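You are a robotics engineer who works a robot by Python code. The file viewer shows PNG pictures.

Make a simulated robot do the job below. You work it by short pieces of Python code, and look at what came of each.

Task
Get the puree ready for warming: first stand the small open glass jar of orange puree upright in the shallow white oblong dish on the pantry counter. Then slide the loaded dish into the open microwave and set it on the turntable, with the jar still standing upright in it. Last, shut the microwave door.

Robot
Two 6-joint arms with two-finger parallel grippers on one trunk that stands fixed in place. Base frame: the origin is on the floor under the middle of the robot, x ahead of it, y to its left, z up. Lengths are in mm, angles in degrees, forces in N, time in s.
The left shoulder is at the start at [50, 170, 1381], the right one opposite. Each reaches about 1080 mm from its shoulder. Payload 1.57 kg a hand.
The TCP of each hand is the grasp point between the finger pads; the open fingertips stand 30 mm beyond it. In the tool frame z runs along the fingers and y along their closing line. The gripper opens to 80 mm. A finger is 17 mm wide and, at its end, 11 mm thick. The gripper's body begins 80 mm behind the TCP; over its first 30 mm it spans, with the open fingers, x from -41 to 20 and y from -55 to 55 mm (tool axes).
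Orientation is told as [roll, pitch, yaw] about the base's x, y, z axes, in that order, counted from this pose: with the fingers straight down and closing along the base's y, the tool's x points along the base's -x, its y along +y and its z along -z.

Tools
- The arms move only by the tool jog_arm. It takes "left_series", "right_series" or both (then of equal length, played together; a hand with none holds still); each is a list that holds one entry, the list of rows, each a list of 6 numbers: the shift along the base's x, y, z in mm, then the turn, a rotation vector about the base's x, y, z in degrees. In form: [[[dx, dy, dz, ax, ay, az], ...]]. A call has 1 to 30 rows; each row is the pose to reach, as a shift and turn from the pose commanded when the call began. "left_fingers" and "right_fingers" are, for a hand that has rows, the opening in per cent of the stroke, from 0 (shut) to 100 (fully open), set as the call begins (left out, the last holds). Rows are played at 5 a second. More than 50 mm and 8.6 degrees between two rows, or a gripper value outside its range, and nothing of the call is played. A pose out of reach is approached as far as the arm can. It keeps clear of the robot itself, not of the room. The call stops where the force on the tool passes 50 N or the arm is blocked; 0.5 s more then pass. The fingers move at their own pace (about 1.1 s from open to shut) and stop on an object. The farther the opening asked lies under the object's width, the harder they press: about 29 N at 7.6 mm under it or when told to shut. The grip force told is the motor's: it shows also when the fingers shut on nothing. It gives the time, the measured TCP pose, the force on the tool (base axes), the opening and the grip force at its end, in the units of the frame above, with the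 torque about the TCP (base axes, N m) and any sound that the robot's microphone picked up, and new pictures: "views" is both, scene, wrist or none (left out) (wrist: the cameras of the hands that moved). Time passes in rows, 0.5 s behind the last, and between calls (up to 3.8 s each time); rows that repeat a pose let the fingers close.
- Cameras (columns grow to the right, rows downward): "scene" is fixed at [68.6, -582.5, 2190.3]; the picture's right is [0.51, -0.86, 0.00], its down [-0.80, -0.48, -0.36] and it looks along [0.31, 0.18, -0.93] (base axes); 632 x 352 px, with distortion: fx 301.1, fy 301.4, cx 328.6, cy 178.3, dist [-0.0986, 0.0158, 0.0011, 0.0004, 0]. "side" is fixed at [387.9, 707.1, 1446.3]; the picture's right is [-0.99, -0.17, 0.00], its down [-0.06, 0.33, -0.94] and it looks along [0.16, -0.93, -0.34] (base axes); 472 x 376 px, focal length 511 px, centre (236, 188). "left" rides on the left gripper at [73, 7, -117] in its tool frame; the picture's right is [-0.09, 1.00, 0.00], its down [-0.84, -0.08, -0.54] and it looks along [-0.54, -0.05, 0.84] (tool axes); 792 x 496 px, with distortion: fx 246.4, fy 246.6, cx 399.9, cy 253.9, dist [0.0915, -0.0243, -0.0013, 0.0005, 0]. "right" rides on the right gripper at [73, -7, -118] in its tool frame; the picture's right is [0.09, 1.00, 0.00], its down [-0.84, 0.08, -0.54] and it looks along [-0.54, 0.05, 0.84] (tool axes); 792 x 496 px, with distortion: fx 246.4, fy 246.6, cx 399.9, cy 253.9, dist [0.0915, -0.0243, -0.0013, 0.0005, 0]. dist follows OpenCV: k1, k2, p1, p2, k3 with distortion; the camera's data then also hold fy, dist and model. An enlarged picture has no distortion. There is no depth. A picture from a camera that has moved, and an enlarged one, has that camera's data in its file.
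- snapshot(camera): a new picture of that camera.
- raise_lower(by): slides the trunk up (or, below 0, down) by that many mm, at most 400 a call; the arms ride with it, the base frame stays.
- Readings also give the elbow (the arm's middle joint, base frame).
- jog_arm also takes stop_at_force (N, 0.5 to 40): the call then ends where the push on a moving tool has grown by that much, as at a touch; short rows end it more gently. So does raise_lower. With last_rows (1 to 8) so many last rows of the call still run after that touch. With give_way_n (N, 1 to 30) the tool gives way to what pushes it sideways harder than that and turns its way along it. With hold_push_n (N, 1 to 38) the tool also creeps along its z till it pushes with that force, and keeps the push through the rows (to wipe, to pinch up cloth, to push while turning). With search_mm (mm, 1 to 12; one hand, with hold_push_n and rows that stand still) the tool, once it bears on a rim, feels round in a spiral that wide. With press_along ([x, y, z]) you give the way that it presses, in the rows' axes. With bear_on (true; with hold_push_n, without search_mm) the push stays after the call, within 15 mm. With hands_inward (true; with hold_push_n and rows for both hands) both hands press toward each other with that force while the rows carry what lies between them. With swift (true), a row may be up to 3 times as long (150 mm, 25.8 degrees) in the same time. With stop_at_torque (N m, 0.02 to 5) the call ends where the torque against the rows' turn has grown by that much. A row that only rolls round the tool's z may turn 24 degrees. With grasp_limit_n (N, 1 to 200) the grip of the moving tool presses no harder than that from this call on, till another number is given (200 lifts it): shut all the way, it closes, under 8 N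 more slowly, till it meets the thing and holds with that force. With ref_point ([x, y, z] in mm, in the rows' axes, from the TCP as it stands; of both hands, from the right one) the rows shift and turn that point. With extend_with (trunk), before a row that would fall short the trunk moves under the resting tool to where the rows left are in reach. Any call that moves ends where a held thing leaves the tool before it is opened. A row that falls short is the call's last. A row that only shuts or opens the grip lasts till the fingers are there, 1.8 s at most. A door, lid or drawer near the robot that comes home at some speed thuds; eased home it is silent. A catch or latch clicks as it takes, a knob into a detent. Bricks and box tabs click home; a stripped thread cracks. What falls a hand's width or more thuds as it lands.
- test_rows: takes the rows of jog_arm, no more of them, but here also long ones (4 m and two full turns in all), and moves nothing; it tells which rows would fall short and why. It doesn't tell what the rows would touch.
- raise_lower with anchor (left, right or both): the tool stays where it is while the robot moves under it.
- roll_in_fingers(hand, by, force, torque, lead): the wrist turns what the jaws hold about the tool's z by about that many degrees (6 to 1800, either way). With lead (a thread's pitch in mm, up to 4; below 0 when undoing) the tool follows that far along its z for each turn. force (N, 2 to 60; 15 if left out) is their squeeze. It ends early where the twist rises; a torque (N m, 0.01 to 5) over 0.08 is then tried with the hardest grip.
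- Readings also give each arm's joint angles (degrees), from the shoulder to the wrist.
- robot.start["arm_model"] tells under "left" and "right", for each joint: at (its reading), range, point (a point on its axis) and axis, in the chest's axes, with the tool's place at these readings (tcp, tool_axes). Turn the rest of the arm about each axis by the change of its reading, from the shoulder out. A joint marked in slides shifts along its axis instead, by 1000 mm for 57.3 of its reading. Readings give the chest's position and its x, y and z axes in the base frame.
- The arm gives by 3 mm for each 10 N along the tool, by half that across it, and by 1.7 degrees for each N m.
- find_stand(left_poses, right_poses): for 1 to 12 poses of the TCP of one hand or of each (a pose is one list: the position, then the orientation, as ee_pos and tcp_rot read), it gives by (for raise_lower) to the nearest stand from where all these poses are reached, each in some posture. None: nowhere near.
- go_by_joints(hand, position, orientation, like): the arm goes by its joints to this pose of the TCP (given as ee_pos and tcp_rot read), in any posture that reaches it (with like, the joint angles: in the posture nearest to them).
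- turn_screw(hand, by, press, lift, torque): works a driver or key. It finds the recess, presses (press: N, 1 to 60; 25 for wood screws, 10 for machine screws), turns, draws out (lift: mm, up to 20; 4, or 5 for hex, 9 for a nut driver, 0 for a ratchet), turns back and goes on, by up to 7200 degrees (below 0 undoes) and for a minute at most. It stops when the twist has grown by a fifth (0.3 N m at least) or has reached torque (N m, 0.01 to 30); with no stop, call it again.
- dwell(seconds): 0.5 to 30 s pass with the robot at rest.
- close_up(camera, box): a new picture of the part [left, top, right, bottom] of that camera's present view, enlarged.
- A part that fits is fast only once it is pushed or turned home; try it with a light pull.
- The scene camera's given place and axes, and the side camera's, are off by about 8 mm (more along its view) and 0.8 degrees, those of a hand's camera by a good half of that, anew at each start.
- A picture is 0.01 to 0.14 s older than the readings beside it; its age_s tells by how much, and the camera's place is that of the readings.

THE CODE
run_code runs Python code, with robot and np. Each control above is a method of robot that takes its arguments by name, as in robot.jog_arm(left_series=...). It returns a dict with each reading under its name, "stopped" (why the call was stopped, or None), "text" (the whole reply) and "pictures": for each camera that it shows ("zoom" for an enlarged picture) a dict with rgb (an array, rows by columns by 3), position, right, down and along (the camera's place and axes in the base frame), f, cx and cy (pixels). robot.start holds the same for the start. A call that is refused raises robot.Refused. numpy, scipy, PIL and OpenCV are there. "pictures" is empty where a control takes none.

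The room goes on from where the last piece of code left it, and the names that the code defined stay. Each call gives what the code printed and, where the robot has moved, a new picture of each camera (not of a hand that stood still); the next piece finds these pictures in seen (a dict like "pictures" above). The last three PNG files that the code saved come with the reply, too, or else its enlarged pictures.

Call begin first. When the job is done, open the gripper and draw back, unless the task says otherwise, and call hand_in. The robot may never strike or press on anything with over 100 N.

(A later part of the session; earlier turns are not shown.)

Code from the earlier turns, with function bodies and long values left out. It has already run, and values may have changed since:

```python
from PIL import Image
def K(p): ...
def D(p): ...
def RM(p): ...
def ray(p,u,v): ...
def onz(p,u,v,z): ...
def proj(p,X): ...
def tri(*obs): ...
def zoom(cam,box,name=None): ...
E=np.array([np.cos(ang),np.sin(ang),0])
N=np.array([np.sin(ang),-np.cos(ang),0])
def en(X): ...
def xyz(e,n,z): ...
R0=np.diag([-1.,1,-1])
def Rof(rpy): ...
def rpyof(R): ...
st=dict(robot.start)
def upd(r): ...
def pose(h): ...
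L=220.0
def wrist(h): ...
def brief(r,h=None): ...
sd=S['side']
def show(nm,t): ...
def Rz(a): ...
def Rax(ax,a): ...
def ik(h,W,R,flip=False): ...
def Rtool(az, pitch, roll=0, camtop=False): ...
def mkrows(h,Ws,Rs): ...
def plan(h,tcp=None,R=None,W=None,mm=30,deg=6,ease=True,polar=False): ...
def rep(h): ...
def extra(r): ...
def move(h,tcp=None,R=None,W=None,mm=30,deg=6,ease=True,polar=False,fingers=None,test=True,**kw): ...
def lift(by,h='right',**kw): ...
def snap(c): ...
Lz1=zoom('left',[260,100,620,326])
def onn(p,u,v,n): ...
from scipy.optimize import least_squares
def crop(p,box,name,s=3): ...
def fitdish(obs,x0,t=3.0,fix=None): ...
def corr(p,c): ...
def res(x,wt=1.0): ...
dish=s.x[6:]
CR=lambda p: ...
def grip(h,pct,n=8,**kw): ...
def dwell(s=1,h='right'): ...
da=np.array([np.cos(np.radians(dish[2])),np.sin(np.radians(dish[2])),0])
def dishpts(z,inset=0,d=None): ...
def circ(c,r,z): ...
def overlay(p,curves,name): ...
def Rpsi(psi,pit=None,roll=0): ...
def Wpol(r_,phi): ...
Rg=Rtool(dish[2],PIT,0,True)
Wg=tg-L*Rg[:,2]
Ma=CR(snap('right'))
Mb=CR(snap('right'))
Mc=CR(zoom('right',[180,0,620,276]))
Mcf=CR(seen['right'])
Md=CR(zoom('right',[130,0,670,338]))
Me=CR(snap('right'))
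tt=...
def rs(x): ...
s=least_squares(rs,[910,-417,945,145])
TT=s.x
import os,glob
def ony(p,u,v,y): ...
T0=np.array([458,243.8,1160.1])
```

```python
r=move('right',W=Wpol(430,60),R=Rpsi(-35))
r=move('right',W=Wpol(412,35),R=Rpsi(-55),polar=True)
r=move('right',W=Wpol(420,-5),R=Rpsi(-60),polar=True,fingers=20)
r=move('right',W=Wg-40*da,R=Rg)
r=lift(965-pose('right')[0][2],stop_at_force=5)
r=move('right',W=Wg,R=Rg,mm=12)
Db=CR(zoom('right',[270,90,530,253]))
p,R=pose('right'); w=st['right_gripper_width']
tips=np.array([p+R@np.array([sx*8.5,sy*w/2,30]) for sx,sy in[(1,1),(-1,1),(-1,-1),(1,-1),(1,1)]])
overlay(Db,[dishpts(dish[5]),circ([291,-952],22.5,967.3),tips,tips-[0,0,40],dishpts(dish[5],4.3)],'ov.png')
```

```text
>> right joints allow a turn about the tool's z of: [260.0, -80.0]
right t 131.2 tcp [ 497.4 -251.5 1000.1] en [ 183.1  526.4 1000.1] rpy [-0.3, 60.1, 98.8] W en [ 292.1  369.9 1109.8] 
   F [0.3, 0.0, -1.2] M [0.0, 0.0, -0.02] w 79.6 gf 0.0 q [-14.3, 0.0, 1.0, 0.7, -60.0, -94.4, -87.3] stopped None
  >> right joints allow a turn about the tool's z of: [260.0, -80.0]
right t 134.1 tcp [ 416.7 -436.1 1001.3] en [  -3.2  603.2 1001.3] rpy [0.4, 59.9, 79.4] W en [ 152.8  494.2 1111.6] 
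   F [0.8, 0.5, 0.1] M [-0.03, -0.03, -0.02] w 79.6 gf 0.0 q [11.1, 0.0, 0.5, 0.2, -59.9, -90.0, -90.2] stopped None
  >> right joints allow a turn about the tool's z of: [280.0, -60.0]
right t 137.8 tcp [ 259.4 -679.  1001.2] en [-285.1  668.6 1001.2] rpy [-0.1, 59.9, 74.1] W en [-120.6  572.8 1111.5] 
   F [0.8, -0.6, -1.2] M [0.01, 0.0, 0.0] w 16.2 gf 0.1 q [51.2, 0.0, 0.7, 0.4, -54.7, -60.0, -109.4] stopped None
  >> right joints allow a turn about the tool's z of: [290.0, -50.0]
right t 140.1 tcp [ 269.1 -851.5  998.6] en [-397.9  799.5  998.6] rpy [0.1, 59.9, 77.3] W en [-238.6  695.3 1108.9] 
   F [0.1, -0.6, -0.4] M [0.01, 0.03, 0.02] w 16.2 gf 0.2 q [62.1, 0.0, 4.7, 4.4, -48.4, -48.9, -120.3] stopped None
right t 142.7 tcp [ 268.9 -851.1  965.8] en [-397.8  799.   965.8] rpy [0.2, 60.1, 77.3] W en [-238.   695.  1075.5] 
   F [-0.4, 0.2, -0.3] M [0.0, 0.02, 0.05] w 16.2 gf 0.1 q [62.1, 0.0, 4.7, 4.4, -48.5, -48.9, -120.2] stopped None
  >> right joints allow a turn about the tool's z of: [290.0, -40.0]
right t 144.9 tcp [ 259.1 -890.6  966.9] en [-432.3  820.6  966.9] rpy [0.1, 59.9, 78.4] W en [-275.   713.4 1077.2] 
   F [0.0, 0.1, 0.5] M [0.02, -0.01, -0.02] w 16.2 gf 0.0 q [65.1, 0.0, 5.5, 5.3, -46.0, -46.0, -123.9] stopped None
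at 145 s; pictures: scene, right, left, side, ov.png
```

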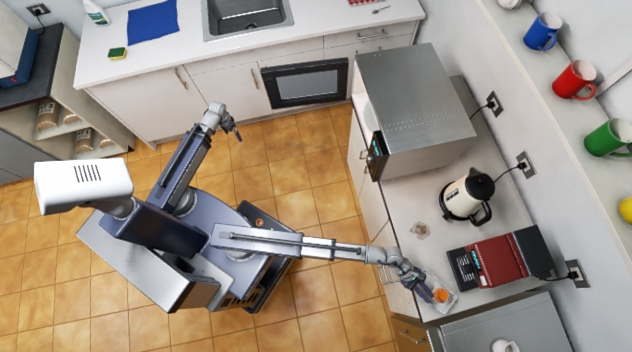

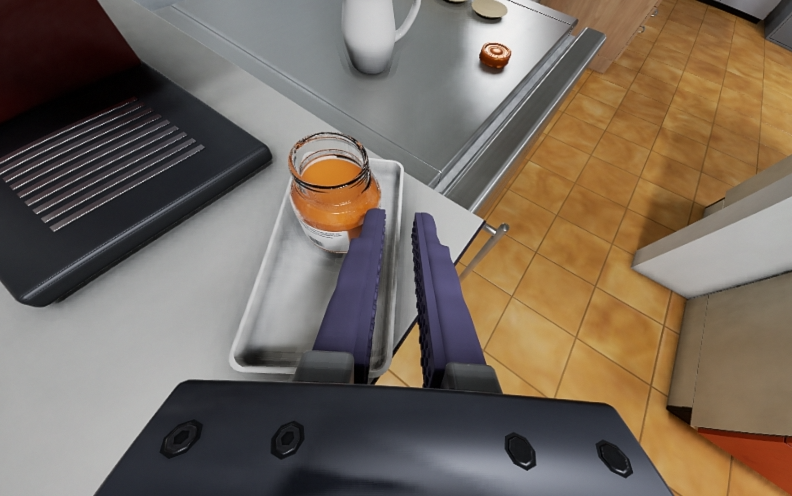

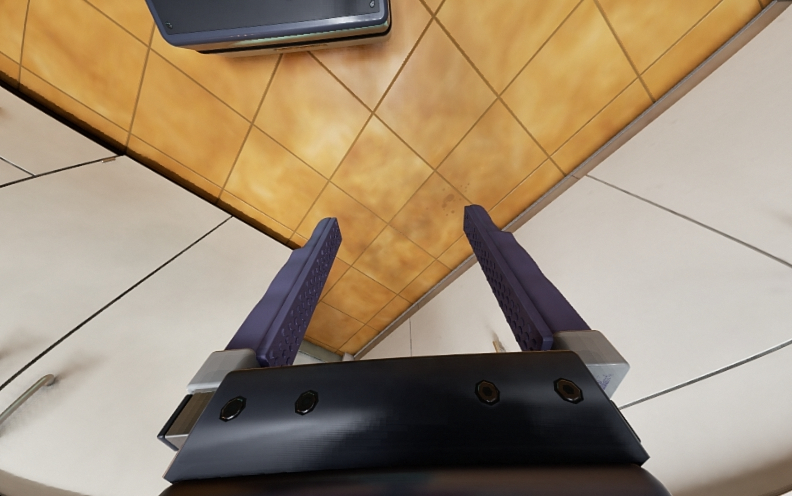

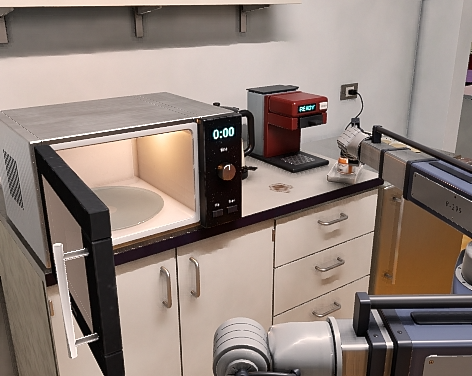

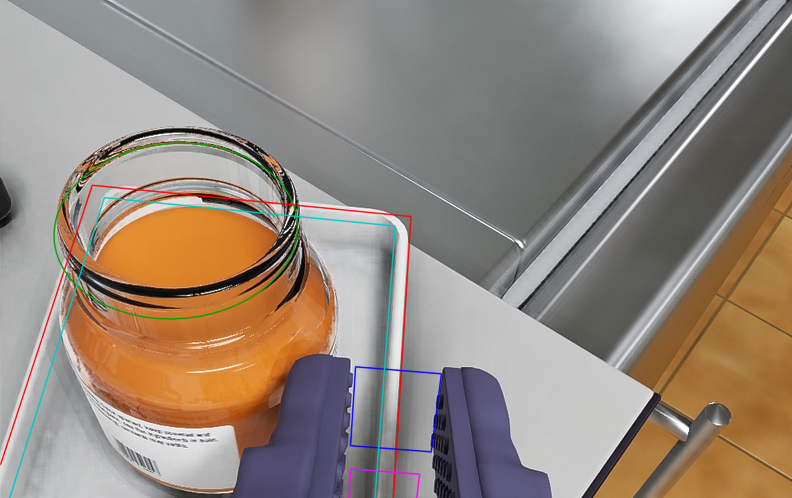

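```python
r=move('right',W=Wg-1.5*da,R=Rg,mm=12)
r=lift(938-pose('right')[0][2],stop_at_force=3.5)
Dc=CR(zoom('right',[290,130,510,268]))
```

```text
>> right joints allow a turn about the tool's z of: [290.0, -50.0]
right t 145.6 tcp [ 259.4 -890.4  967.1] en [-431.9  820.7  967.1] rpy [-0.4, 60.2, 77.4] W en [-273.4  714.3 1076.4] 
   F [-0.4, -0.5, -0.6] M [0.03, 0.0, 0.03] w 16.2 gf 0.1 q [64.9, 0.0, 5.5, 5.2, -46.5, -46.3, -122.9] stopped None
right t 147.9 tcp [ 260.1 -890.2  937.4] en [-431.3  821.   937.4] rpy [-0.6, 60.2, 77.3] W en [-273.   714.3 1046.7] 
   F [-0.7, 1.0, -0.6] M [-0.01, 0.0, -0.01] w 16.2 gf 0.0 q [64.9, 0.0, 5.5, 5.3, -46.6, -46.2, -122.9] stopped None
at 148 s; pictures: scene, right, left, side, 157_zoom.png
```

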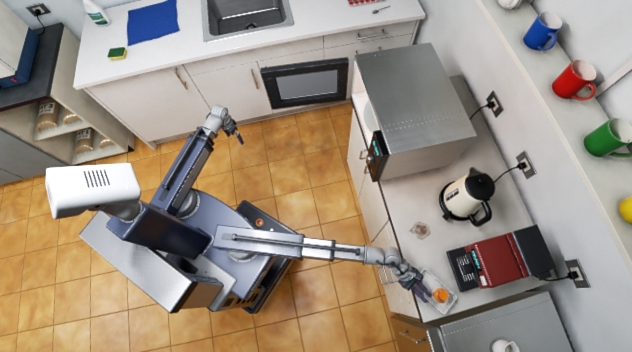

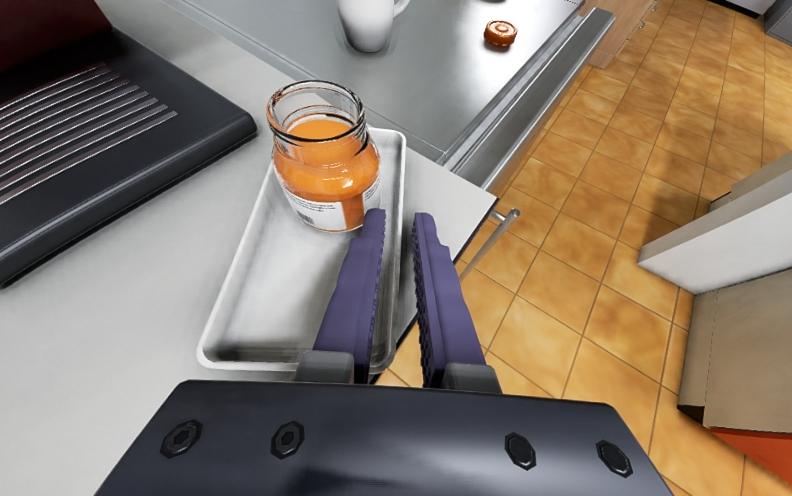

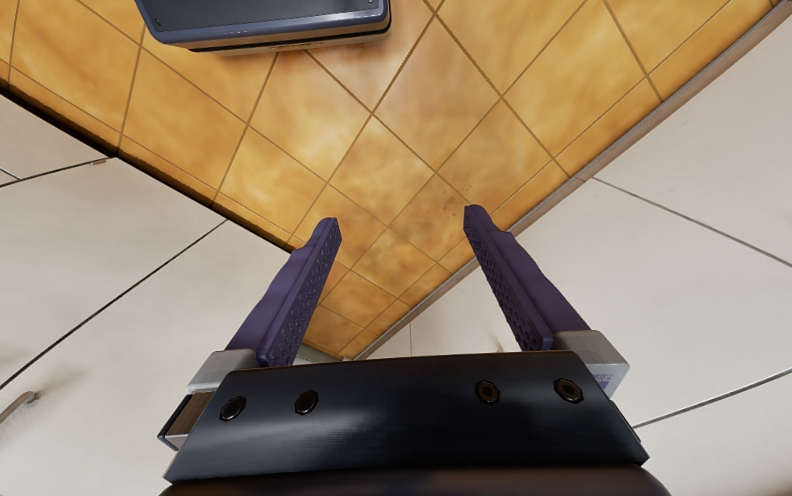

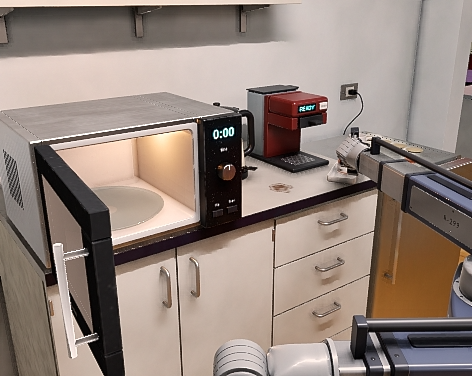

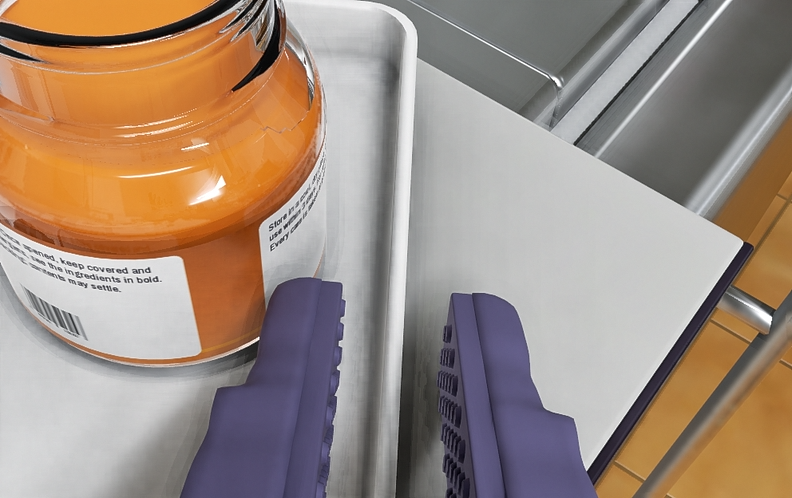

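```python
r=lift(-16,stop_at_force=3)
r=dwell(1)
Dd=CR(zoom('right',[290,130,510,268]))
```

```text
>> stopped: the force on the tool changed by as much as was asked; the commanded pose is now the measured one
right t 149.4 tcp [ 259.6 -889.7  925.9] en [-431.3  820.3  925.9] rpy [-0.6, 60.3, 77.2] W en [-272.7  713.8 1034.9] 
   F [0.1, 0.2, 0.4] M [-0.02, -0.01, -0.01] w 16.2 gf 0.0 q [64.9, 0.0, 5.5, 5.2, -46.7, -46.2, -122.7] stopped the force on the tool changed by as much as was asked; the commanded pose is now the measured one
right t 150.4 tcp [ 259.2 -888.9  926.6] en [-431.   819.5  926.6] rpy [-0.6, 60.3, 77.2] W en [-272.4  712.9 1035.6] 
   F [0.7, -0.1, 0.0] M [-0.04, -0.02, -0.02] w 16.2 gf 0.0 q [64.8, 0.0, 5.5, 5.2, -46.8, -46.2, -122.7] stopped None
at 150 s; pictures: scene, right, left, side, 161_zoom.png
```

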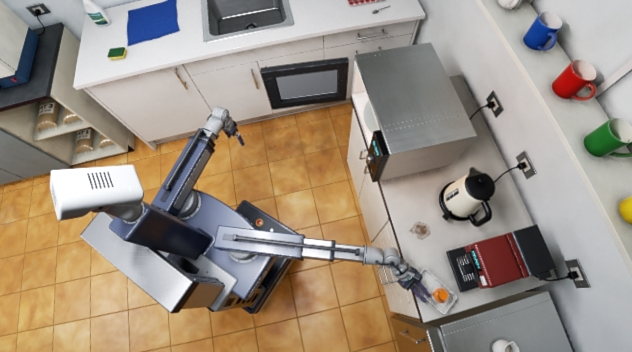

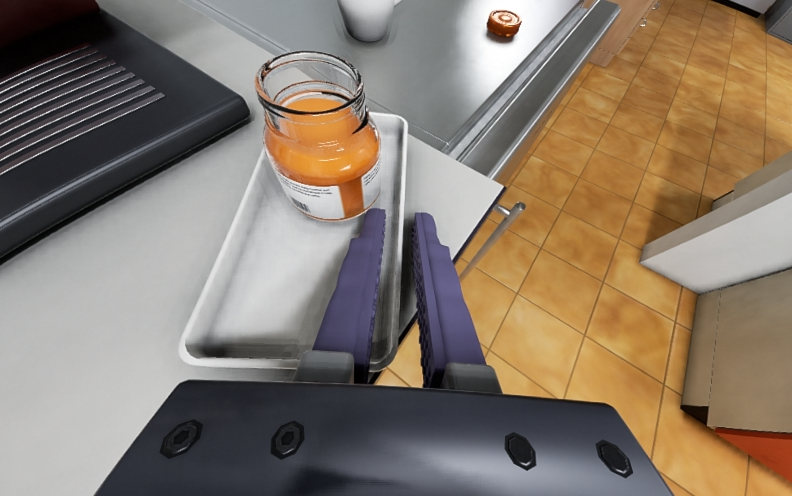

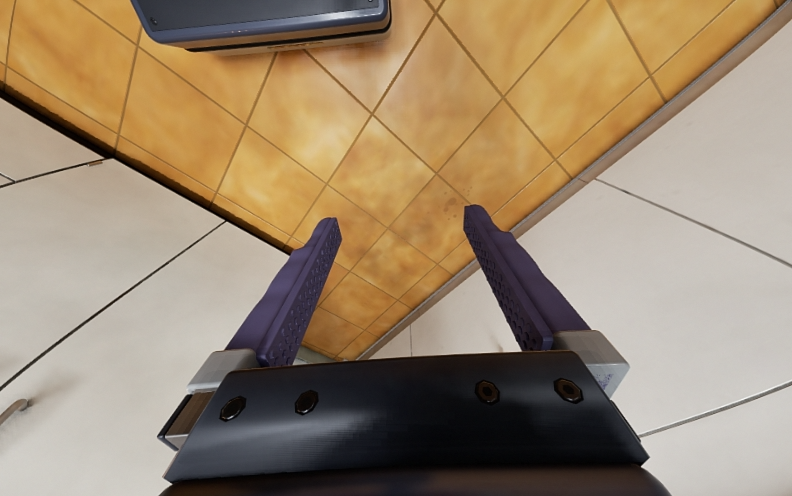

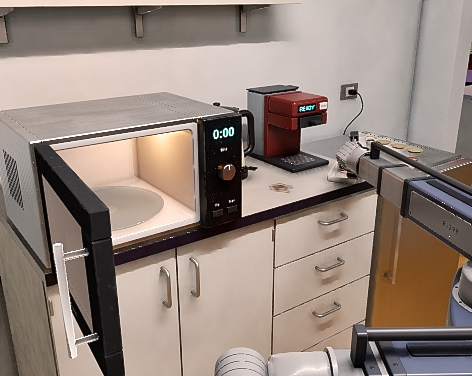

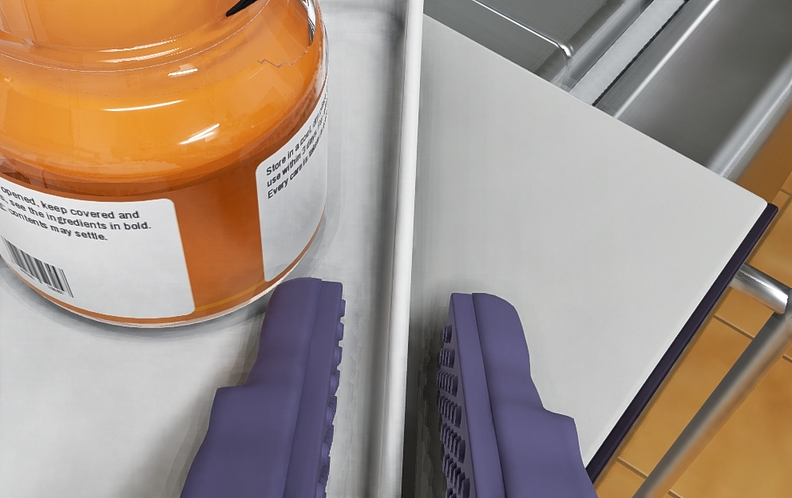

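```python
print(pose('right')[1][:,1]*57.3)
r=grip('right',0,n=5,grasp_limit_n=200)
G0=CR(snap('right')); pG0,RG0=pose('right')
r=lift(4)
G1=CR(snap('right'))
r=lift(8)
r=dwell(1)
G2=CR(snap('right'))
Image.fromarray(np.hstack([G0['rgb'][20:400,150:470],G1['rgb'][20:400,150:470],G2['rgb'][20:400,150:470]])).save('g.png')
```

```text
[-56.   12.2  -0.3]
  >> right joints allow a turn about the tool's z of: [290.0, -50.0]
right t 152.1 tcp [ 259.  -889.4  926.7] en [-431.5  819.7  926.7] rpy [-0.5, 60.3, 77.3] W en [-272.9  713.2 1035.7] 
   F [0.3, -1.0, 2.2] M [-0.02, 0.07, -0.07] w 2.0 gf 28.8 q [64.8, 0.0, 5.5, 5.2, -46.8, -46.3, -122.7] stopped None
right t 152.7 tcp [ 261.  -888.5  929.6] en [-429.5  820.4  929.6] rpy [-0.3, 59.8, 77.6] W en [-271.7  714.3 1040.3] 
   F [-0.6, -0.4, -1.8] M [0.15, 0.04, -0.03] w 2.0 gf 28.7 q [64.8, 0.0, 5.5, 5.2, -46.4, -46.5, -123.1] stopped None
right t 153.7 tcp [ 259.6 -889.1  937.5] en [-430.9  819.9  937.5] rpy [-0.2, 60.1, 77.6] W en [-272.5  713.7 1047.2] 
   F [-0.1, 0.9, -1.8] M [0.16, 0.03, -0.03] w 2.0 gf 28.7 q [64.8, 0.0, 5.5, 5.3, -46.6, -46.4, -123.0] stopped None
right t 154.7 tcp [ 259.2 -888.6  937.8] en [-430.8  819.3  937.8] rpy [-0.5, 60.1, 77.4] W en [-272.7  712.7 1047.5] 
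   F [0.3, 0.3, -3.0] M [0.12, 0.08, 0.01] w 2.0 gf 29.0 q [64.8, 0.0, 5.5, 5.2, -46.6, -46.3, -122.9] stopped None
at 155 s; pictures: scene, right, left, side, g.png
```

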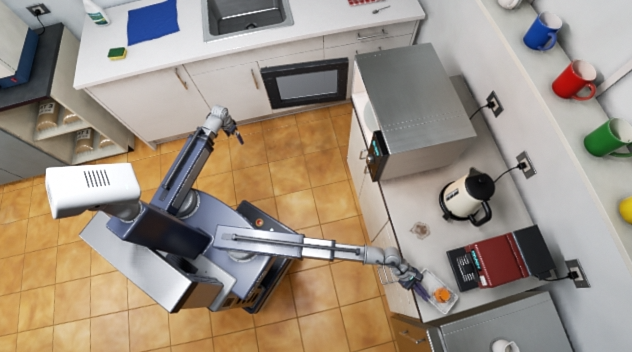

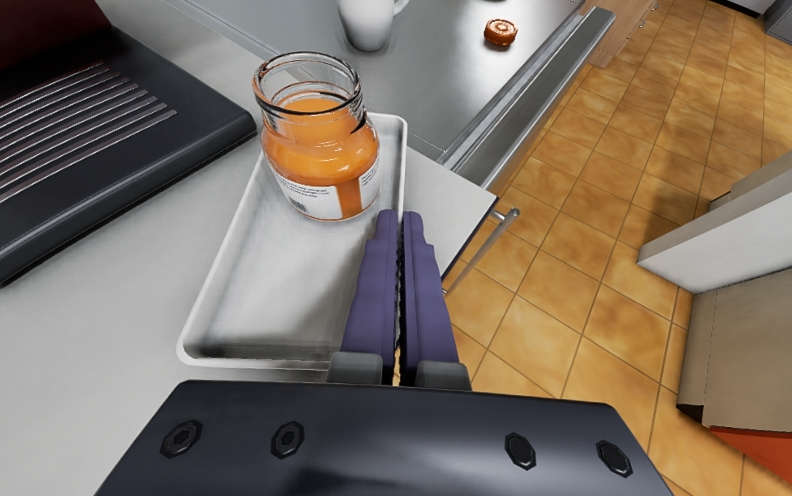

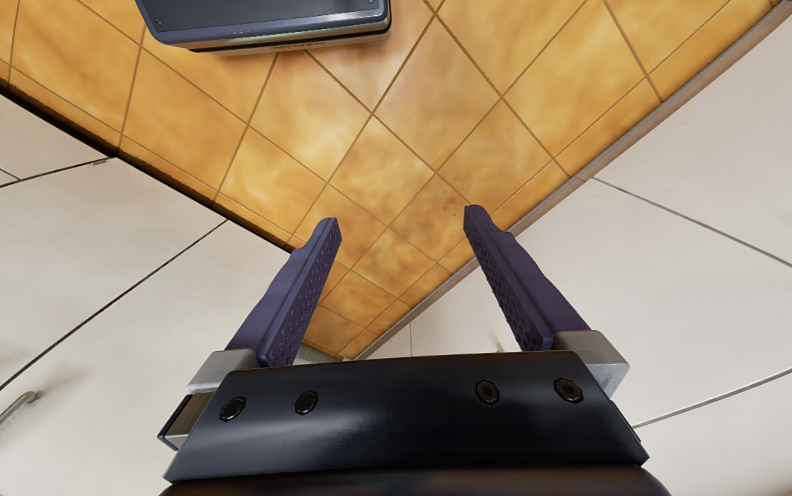

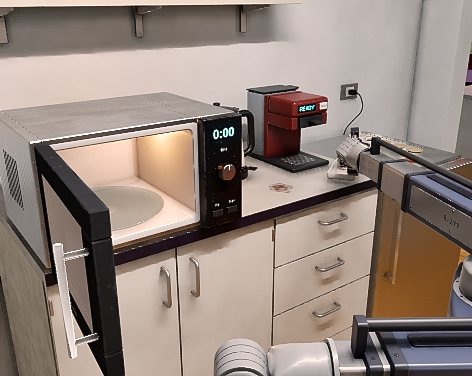

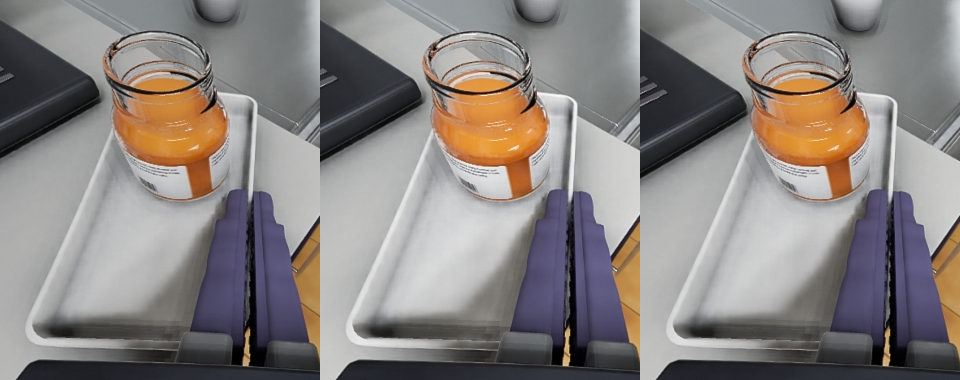

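```python
r=lift(992-pose('right')[0][2],stop_at_force=8)
r=move('right',W=Wpol(430,-5),R=Rpsi(-60),polar=True,mm=12,deg=3)
G3=CR(snap('right'))
Image.fromarray(np.hstack([G0['rgb'][20:400,150:470],G2['rgb'][20:400,150:470],G3['rgb'][20:400,150:470]])).save('g.png')
```

```text
right t 158.6 tcp [ 259.9 -888.1  991.6] en [-430.   819.4  991.6] rpy [-0.5, 60.1, 77.4] W en [-271.8  712.8 1101.3] 
   F [0.5, 0.1, -2.8] M [0.14, 0.11, -0.04] w 2.0 gf 29.3 q [64.8, 0.0, 5.5, 5.2, -46.6, -46.4, -122.9] stopped None
  >> right joints allow a turn about the tool's z of: [280.0, -60.0]
right t 164.3 tcp [ 268.  -688.   992.8] en [-285.1  681.1  992.8] rpy [0.4, 60.1, 74.1] W en [-119.4  586.8 1102.5] 
   F [0.8, -1.2, -3.2] M [0.15, 0.05, -0.01] w 2.0 gf 29.0 q [51.0, 0.0, 1.0, 0.8, -55.1, -60.5, -109.2] stopped None
at 164 s; pictures: scene, right, left, side, g.png
```

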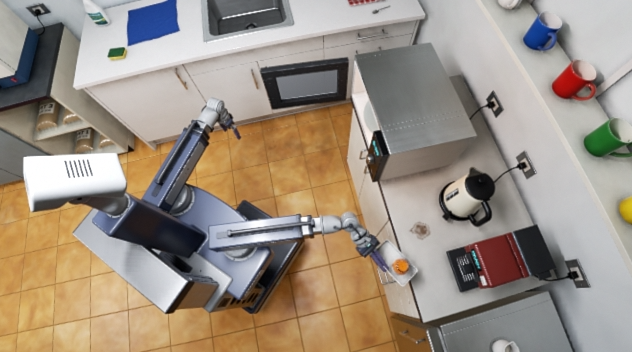

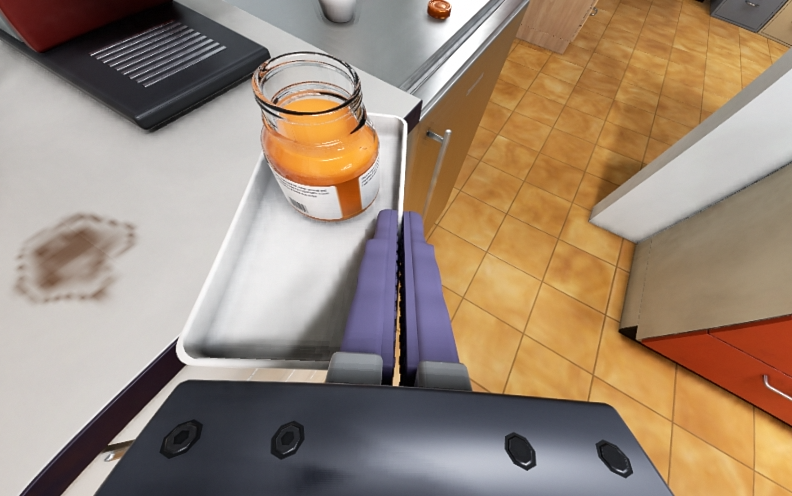

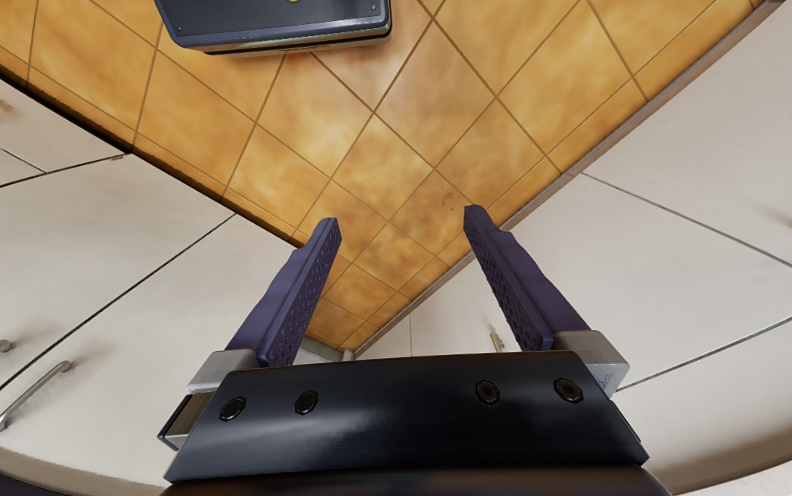

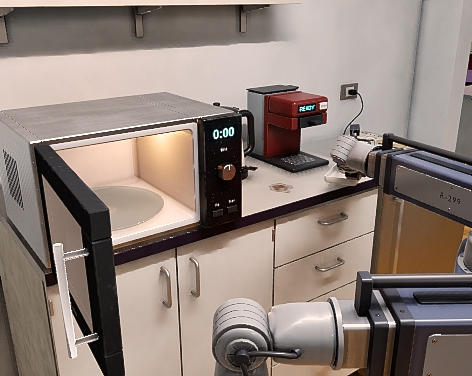

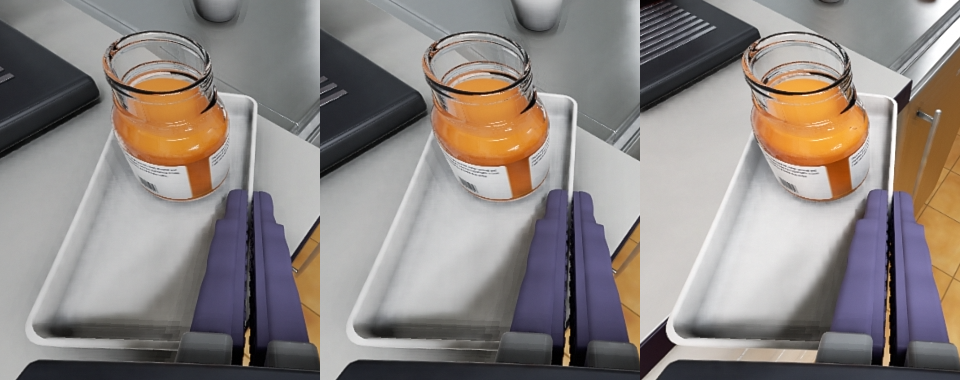

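```python
Dloc=(dishpts(915)-pG0)@RG0   # dish outline in the tool frame
def clear(Ws,Rs):
    boxes=[(65,182,748,1160),(98,148,715,760),(505,600,380,780)]; m=[1e9]*3
    for W,R in zip(Ws,Rs):
        P=(W+L*R[:,2])+Dloc@R.T; e=P@E;n=P@N
        for i,(a,b,c,d) in enumerate(boxes):
            m[i]=min(m[i],np.min(np.hypot(np.maximum(0,np.maximum(a-e,e-b)),np.maximum(0,np.maximum(c-n,n-d)))))
    return np.array(m)
def safe_move(minc=35,**kw):
    pk={k:kw[k] for k in kw if k in('W','R','polar','mm','deg')}
    c=clear(*plan('right',**pk)); print('clear',c)
    assert c.min()>minc
    r=move('right',**kw); assert r is not None and r['stopped'] is None
    return r
safe_move(W=Wpol(412,35),R=Rpsi(-60),polar=True,mm=14,deg=3)
safe_move(W=Wpol(430,60),R=Rpsi(-35),polar=True,mm=14,deg=3)
safe_move(W=xyz(322,400,0),R=Rpsi(0.9),mm=12,deg=2.5)
G4=CR(snap('right'))
Image.fromarray(np.hstack([G0['rgb'][20:400,150:470],G2['rgb'][20:400,150:470],G4['rgb'][20:400,150:470]])).save('g.png')
```

```text
clear [ 82.7  72.1 423.5]
  >> right joints allow a turn about the tool's z of: [260.0, -80.0]
right t 171.2 tcp [ 399.6 -430.5  991.1] en [-11.6 587.3 991.1] rpy [-0.5, 59.8, 73.6] W en [ 152.8  491.7 1101.8] 
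   F [0.8, 0.4, -2.4] M [0.15, 0.06, 0.0] w 2.0 gf 29.1 q [10.9, 0.0, 0.4, 0.2, -59.7, -94.2, -87.3] stopped None
clear [ 36.2  11.  219.8]
Traceback (most recent call last):
  File "code34", line 17, in <module>
    safe_move(W=Wpol(430,60),R=Rpsi(-35),polar=True,mm=14,deg=3)
    ~~~~~~~~~^^^^^^^^^^^^^^^^^^^^^^^^^^^^^^^^^^^^^^^^^^^^^^^^^^^
  File "code34", line 13, in safe_move
    assert c.min()>minc
           ^^^^^^^^^^^^
AssertionError
at 171 s; pictures: scene, right, side
```

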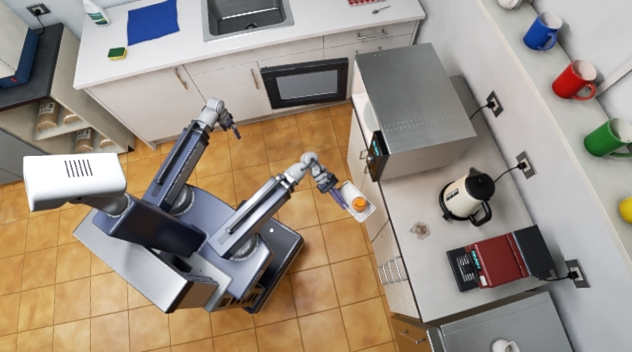

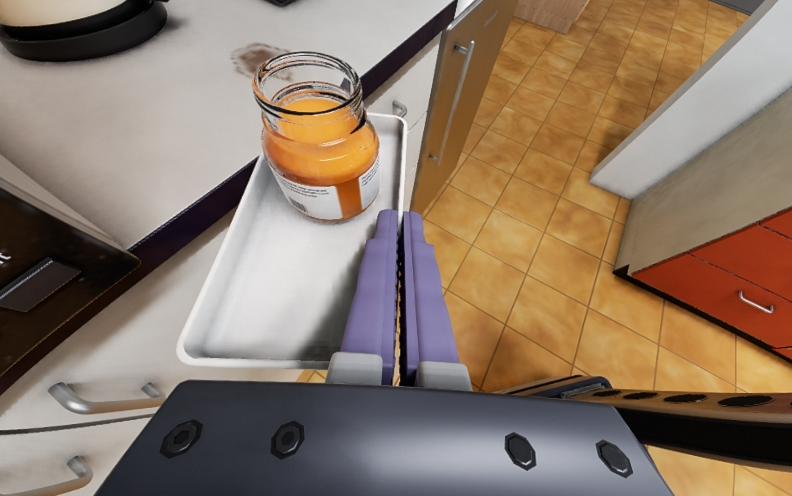

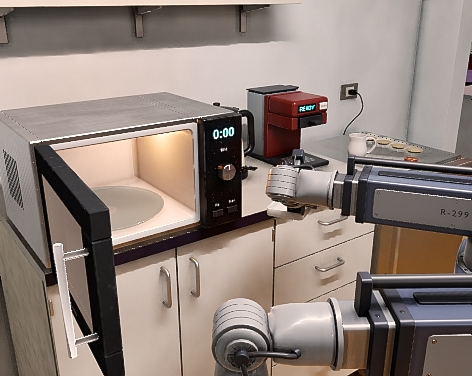

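```python
way=[(410,50,-58),(412,68,-40),(440,66,0.9)]
prev=(412,35,-60)
for w_ in way:
    T=np.linspace(0,1,25); P=[np.array(prev)+(np.array(w_)-prev)*t for t in T]
    Ws=[Wpol(a,b) for a,b,c in P]; Rs=[Rpsi(c) for a,b,c in P]
    print(w_,clear(Ws,Rs),ik('right',Ws[-1],Rs[-1]),en(Ws[-1])); prev=w_
print(clear([Wpol(440,66)*(1-t)+t*xyz(322,450,0) for t in T],[Rpsi(.9)]*25))
```

```text
(410, 50, -58) [ 87.5  75.5 340.7] [  -4.   410.   -58.7 -105.5  -80.8] [232.1 419.6   0. ]
(412, 68, -40) [ 98.9  75.8 224.2] [ -22.   412.   -58.7 -105.5  -80.8] [300.1 310.4   0. ]
(440, 66, 0.9) [131.  112.4  91.8] [ -20.   440.   -57.5  -68.6 -103.1] [320.  335.1   0. ]
[143.  176.4  89.8]
at 171 s; pictures: none, as the robot has not moved
```

```python
for a,b,c in way:
    safe_move(W=Wpol(a,b),R=Rpsi(c),polar=True,mm=12,deg=2.5)
safe_move(W=xyz(318,440,0),R=Rpsi(0.9),mm=12,deg=2.5)
G4=CR(snap('right'))
Image.fromarray(np.hstack([G0['rgb'][20:400,150:470],G2['rgb'][20:400,150:470],G4['rgb'][20:400,150:470]])).save('g.png')
```

```text
clear [ 89.3  77.3 340.7]
  >> right joints allow a turn about the tool's z of: [250.0, -90.0]
right t 174.7 tcp [ 413.7 -325.8  992.6] en [ 71.3 521.7 992.6] rpy [-0.2, 60.0, 76.1] W en [ 232.3  419.8 1102.6] 
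   F [0.6, -0.7, -2.3] M [0.15, 0.06, 0.0] w 2.0 gf 28.8 q [-4.0, 0.0, 0.4, 0.2, -58.8, -105.3, -80.8] stopped None
clear [ 97.5  74.8 224.2]
  >> right joints allow a turn about the tool's z of: [250.0, -90.0]
right t 179.7 tcp [ 445.1 -204.8  993.5] en [177.9 456.5 993.5] rpy [0.1, 60.3, 93.9] W en [ 301.3  310.6 1102.5] 
   F [0.0, -0.4, -1.9] M [0.07, 0.12, -0.01] w 2.0 gf 29.1 q [-22.1, 0.0, 0.4, 0.3, -58.9, -105.9, -80.7] stopped None
clear [130.6 112.1  91.8]
  >> right joints allow a turn about the tool's z of: [270.0, -70.0]
right t 185.1 tcp [ 596.4 -153.7  990.2] en [322.2 524.9 990.2] rpy [0.1, 59.9, 135.1] W en [ 319.   334.6 1100.5] 
   F [0.9, -0.5, -3.5] M [-0.01, 0.19, 0.03] w 2.0 gf 28.8 q [-20.1, 0.0, 1.2, 1.0, -57.5, -68.6, -103.1] stopped None
clear [139.2 172.6  92.4]
  >> right joints allow a turn about the tool's z of: [280.0, -60.0]
right t 188.3 tcp [ 669.5 -231.7  992.3] en [320.6 631.7 992.3] rpy [0.1, 59.9, 135.1] W en [ 317.4  441.4 1102.6] 
   F [-0.4, -0.2, -2.6] M [-0.01, 0.17, -0.03] w 2.0 gf 29.0 q [-8.6, 0.0, 2.7, 2.5, -54.3, -59.1, -110.3] stopped None
at 188 s; pictures: scene, right, side, g.png
```

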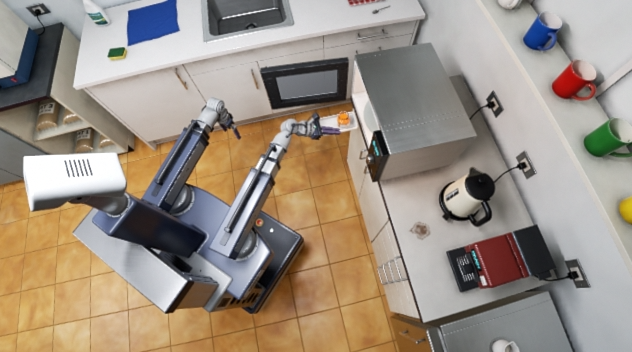

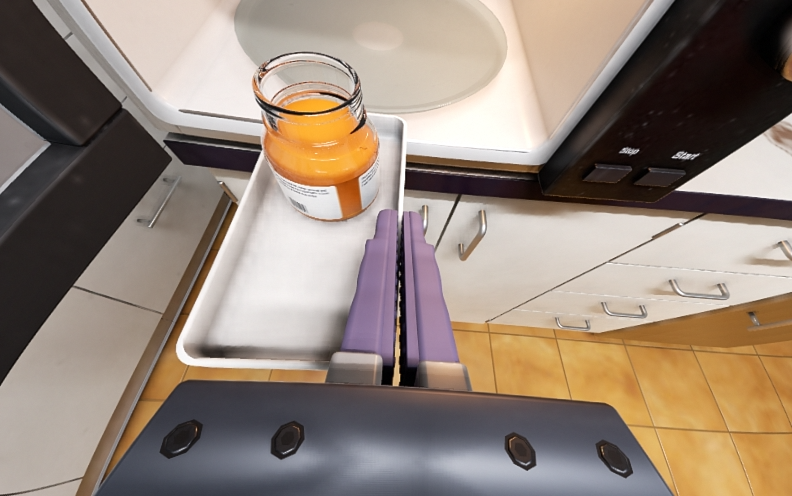

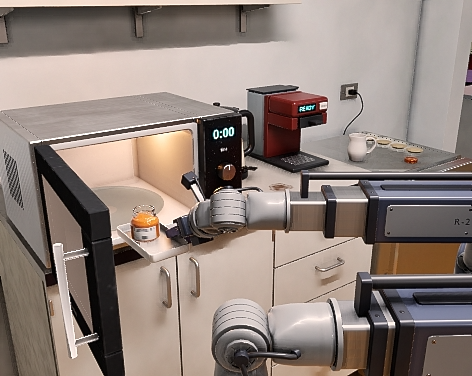

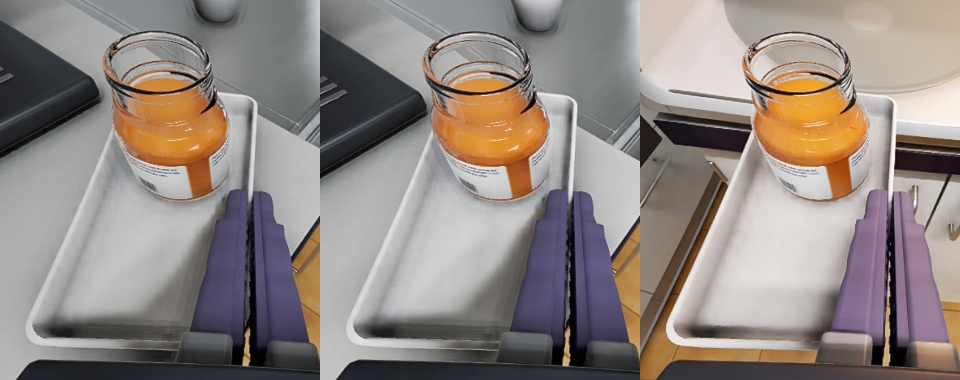

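```python
r=move('right',tcp=xyz(321,825,0),R=Rpsi(0.9),mm=10,deg=2.5,stop_at_force=4)
Sz3=zoom('side',[70,110,270,269])
```

```text
>> right joints allow a turn about the tool's z of: [290.0, -50.0]
right t 197.2 tcp [ 804.6 -369.7  992.2] en [322.  824.9 992.2] rpy [0.1, 60.2, 135.1] W en [ 318.7  634.  1101.5] 
   F [-0.7, 0.5, -2.5] M [0.02, 0.2, -0.02] w 2.0 gf 29.0 q [6.0, 0.0, 6.4, 6.3, -47.6, -47.7, -121.6] stopped None
at 197 s; pictures: scene, right, side, 191_zoom.png
```

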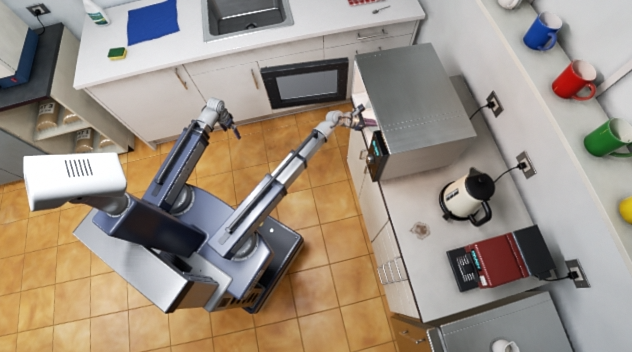

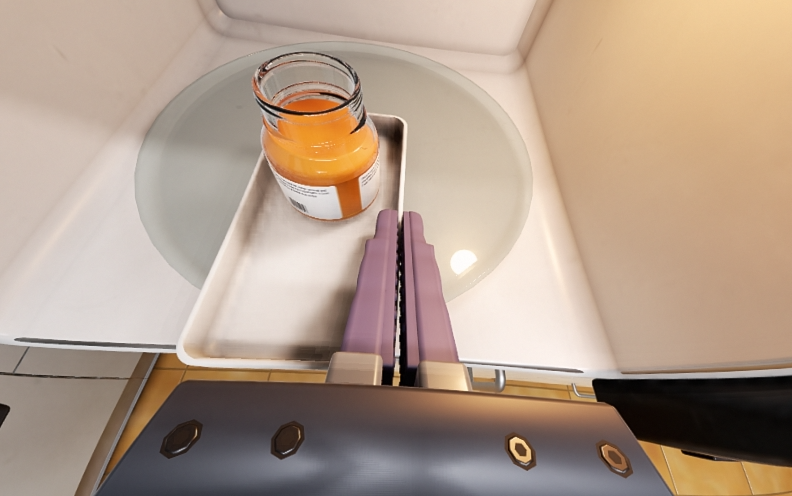

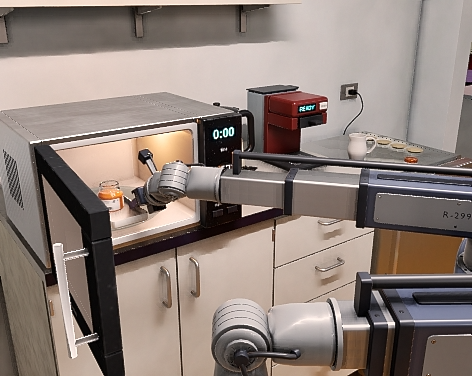

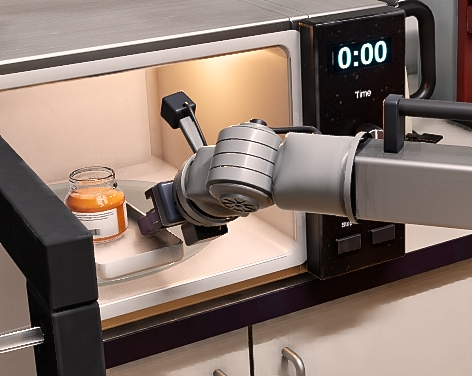

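```python
r=move('right',tcp=xyz(321,912,0),R=Rpsi(0.9),mm=8,deg=2.5,stop_at_force=4)
Sz4=zoom('side',[70,110,270,269])
q=CR(snap('right')); p,R=pose('right')
P=p+Dloc@R.T; print('dish centre',en(P.mean(0)))
P2=P.copy();P2[:,2]=948
overlay(q,[circ(TT,TT[3],TT[2]),P,P2],'ov.png')
```

```text
>> right joints allow a turn about the tool's z of: [290.0, -40.0]
right t 202.4 tcp [ 863.3 -432.3  990.3] en [320.7 910.7 990.3] rpy [-0.4, 60.0, 134.2] W en [ 318.5  720.2 1100.3] 
   F [0.3, 0.1, -3.5] M [0.04, 0.17, 0.02] w 2.0 gf 28.8 q [10.6, 0.0, 8.4, 8.3, -44.6, -44.7, -125.6] stopped None
dish centre [364.3 940.4 978.4]
at 202 s; pictures: scene, right, side, ov.png
```

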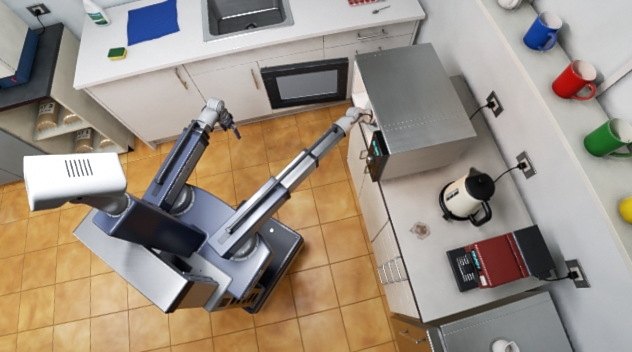

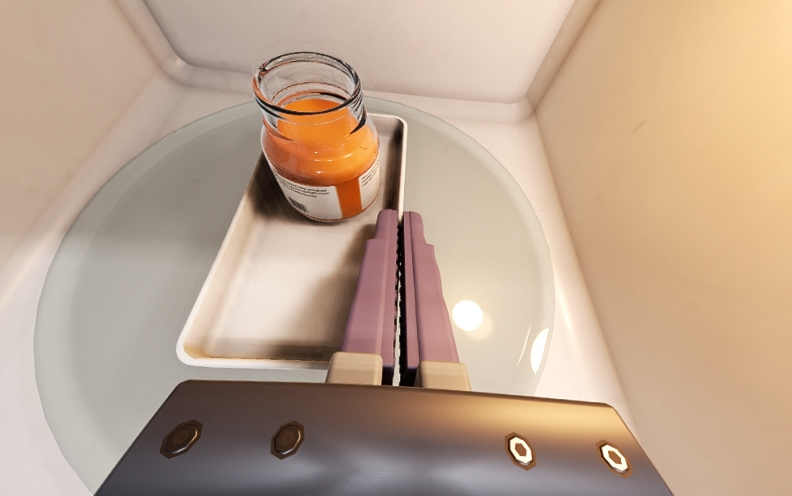

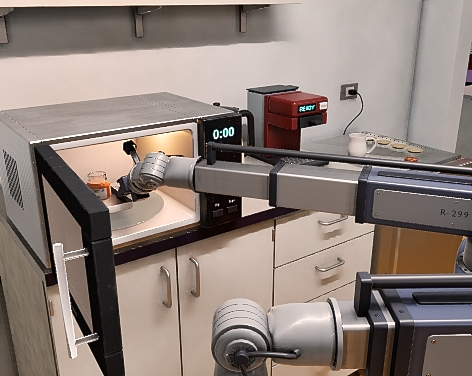

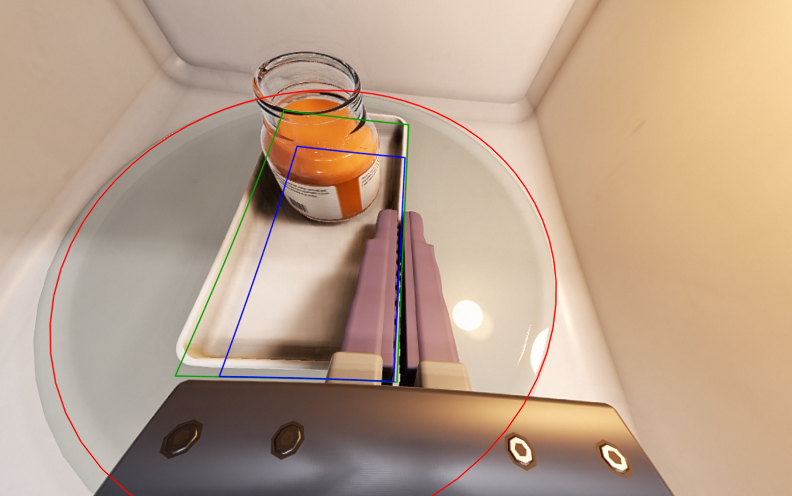

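```python
r=lift(-7,stop_at_force=3)
if r['stopped'] is None: r=lift(-7,stop_at_force=3)
if r['stopped'] is None: r=lift(-7,stop_at_force=3)
r=dwell(1.5)
```

```text
right t 203.4 tcp [ 863.  -432.9  984.4] en [320.1 910.9 984.4] rpy [-0.4, 60.0, 134.2] W en [ 317.9  720.4 1094.4] 
   F [0.0, 0.0, -2.3] M [0.01, 0.18, 0.04] w 2.0 gf 29.1 q [10.6, 0.0, 8.4, 8.3, -44.5, -44.7, -125.6] stopped None
right t 204.5 tcp [ 863.2 -433.5  977.7] en [319.8 911.5 977.7] rpy [-0.6, 60.1, 134.0] W en [ 317.5  720.8 1087.4] 
   F [-0.7, 0.7, -0.6] M [-0.06, 0.0, 0.05] w 2.0 gf 28.7 q [10.6, 0.0, 8.4, 8.2, -44.8, -44.5, -125.3] stopped None
  >> stopped: the force on the tool changed by as much as was asked; the commanded pose is now the measured one
right t 205.4 tcp [ 863.6 -431.3  977.7] en [321.6 910.2 977.7] rpy [-0.4, 60.6, 134.2] W en [ 319.4  718.5 1085.7] 
   F [0.4, -0.3, -1.9] M [-0.02, 0.06, -0.02] w 2.0 gf 29.4 q [10.5, 0.0, 8.4, 8.2, -45.5, -44.3, -124.9] stopped the force on the tool changed by as much as was asked; the commanded pose is now the measured one
right t 206.9 tcp [ 864.3 -431.5  978.2] en [322.  910.8 978.2] rpy [-0.4, 60.6, 134.2] W en [ 319.8  719.1 1086.2] 
   F [0.7, 0.4, -1.8] M [-0.04, -0.03, 0.0] w 2.0 gf 29.1 q [10.5, 0.0, 8.4, 8.2, -45.4, -44.4, -124.9] stopped None
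at 207 s; pictures: scene, right, left, side
```

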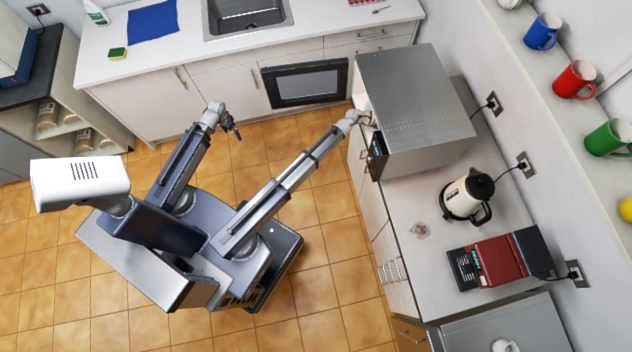

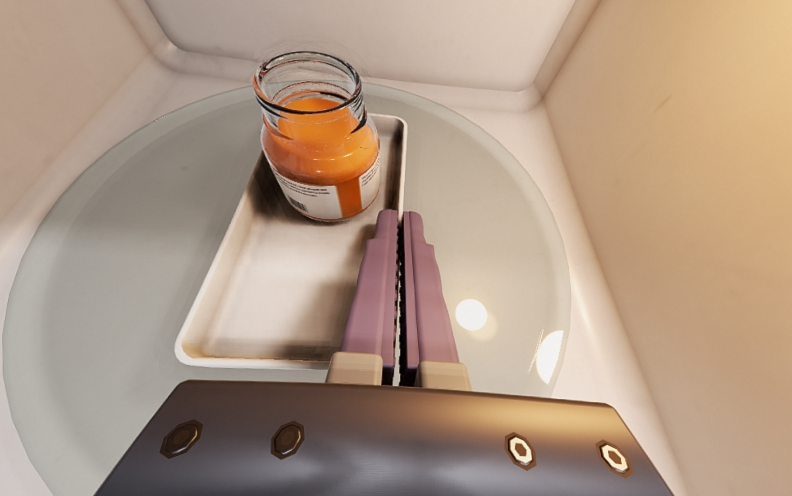

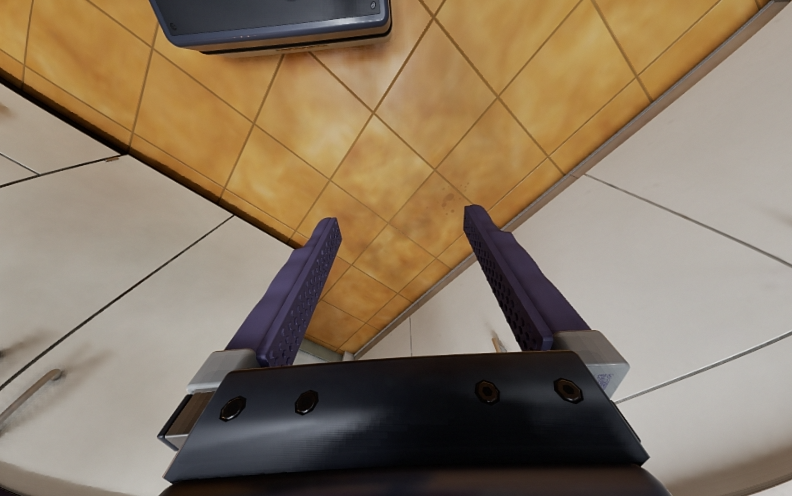

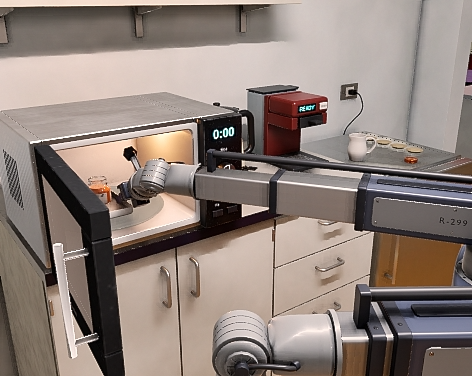

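```python
r=lift(-0.8)
r=dwell(1.0)
r=grip('right',17,n=5)
Hz=CR(zoom('right',[160,30,520,380]))
```

```text
right t 207.4 tcp [ 864.3 -431.5  978.2] en [322.  910.8 978.2] rpy [-0.4, 60.6, 134.2] W en [ 319.8  719.1 1086.2] 
   F [-0.3, 0.4, -0.8] M [-0.05, -0.02, 0.02] w 2.0 gf 28.6 q [10.5, 0.0, 8.4, 8.2, -45.4, -44.4, -124.9] stopped None
right t 208.4 tcp [ 864.3 -431.4  978.2] en [322.  910.7 978.2] rpy [-0.4, 60.6, 134.2] W en [ 319.8  719.1 1086.2] 
   F [-0.1, -0.2, -1.7] M [-0.03, -0.04, -0.01] w 2.0 gf 28.8 q [10.5, 0.0, 8.4, 8.2, -45.4, -44.4, -124.9] stopped None
  >> right joints allow a turn about the tool's z of: [290.0, -40.0]
right t 210.0 tcp [ 864.3 -431.5  977.7] en [322.  910.8 977.7] rpy [-0.4, 60.6, 134.2] W en [ 319.8  719.1 1085.7] 
   F [0.4, -0.4, 3.1] M [-0.01, 0.0, 0.0] w 14.0 gf 0.1 q [10.5, 0.0, 8.4, 8.2, -45.5, -44.4, -124.9] stopped None
at 210 s; pictures: scene, right, side, 206_zoom.png
```

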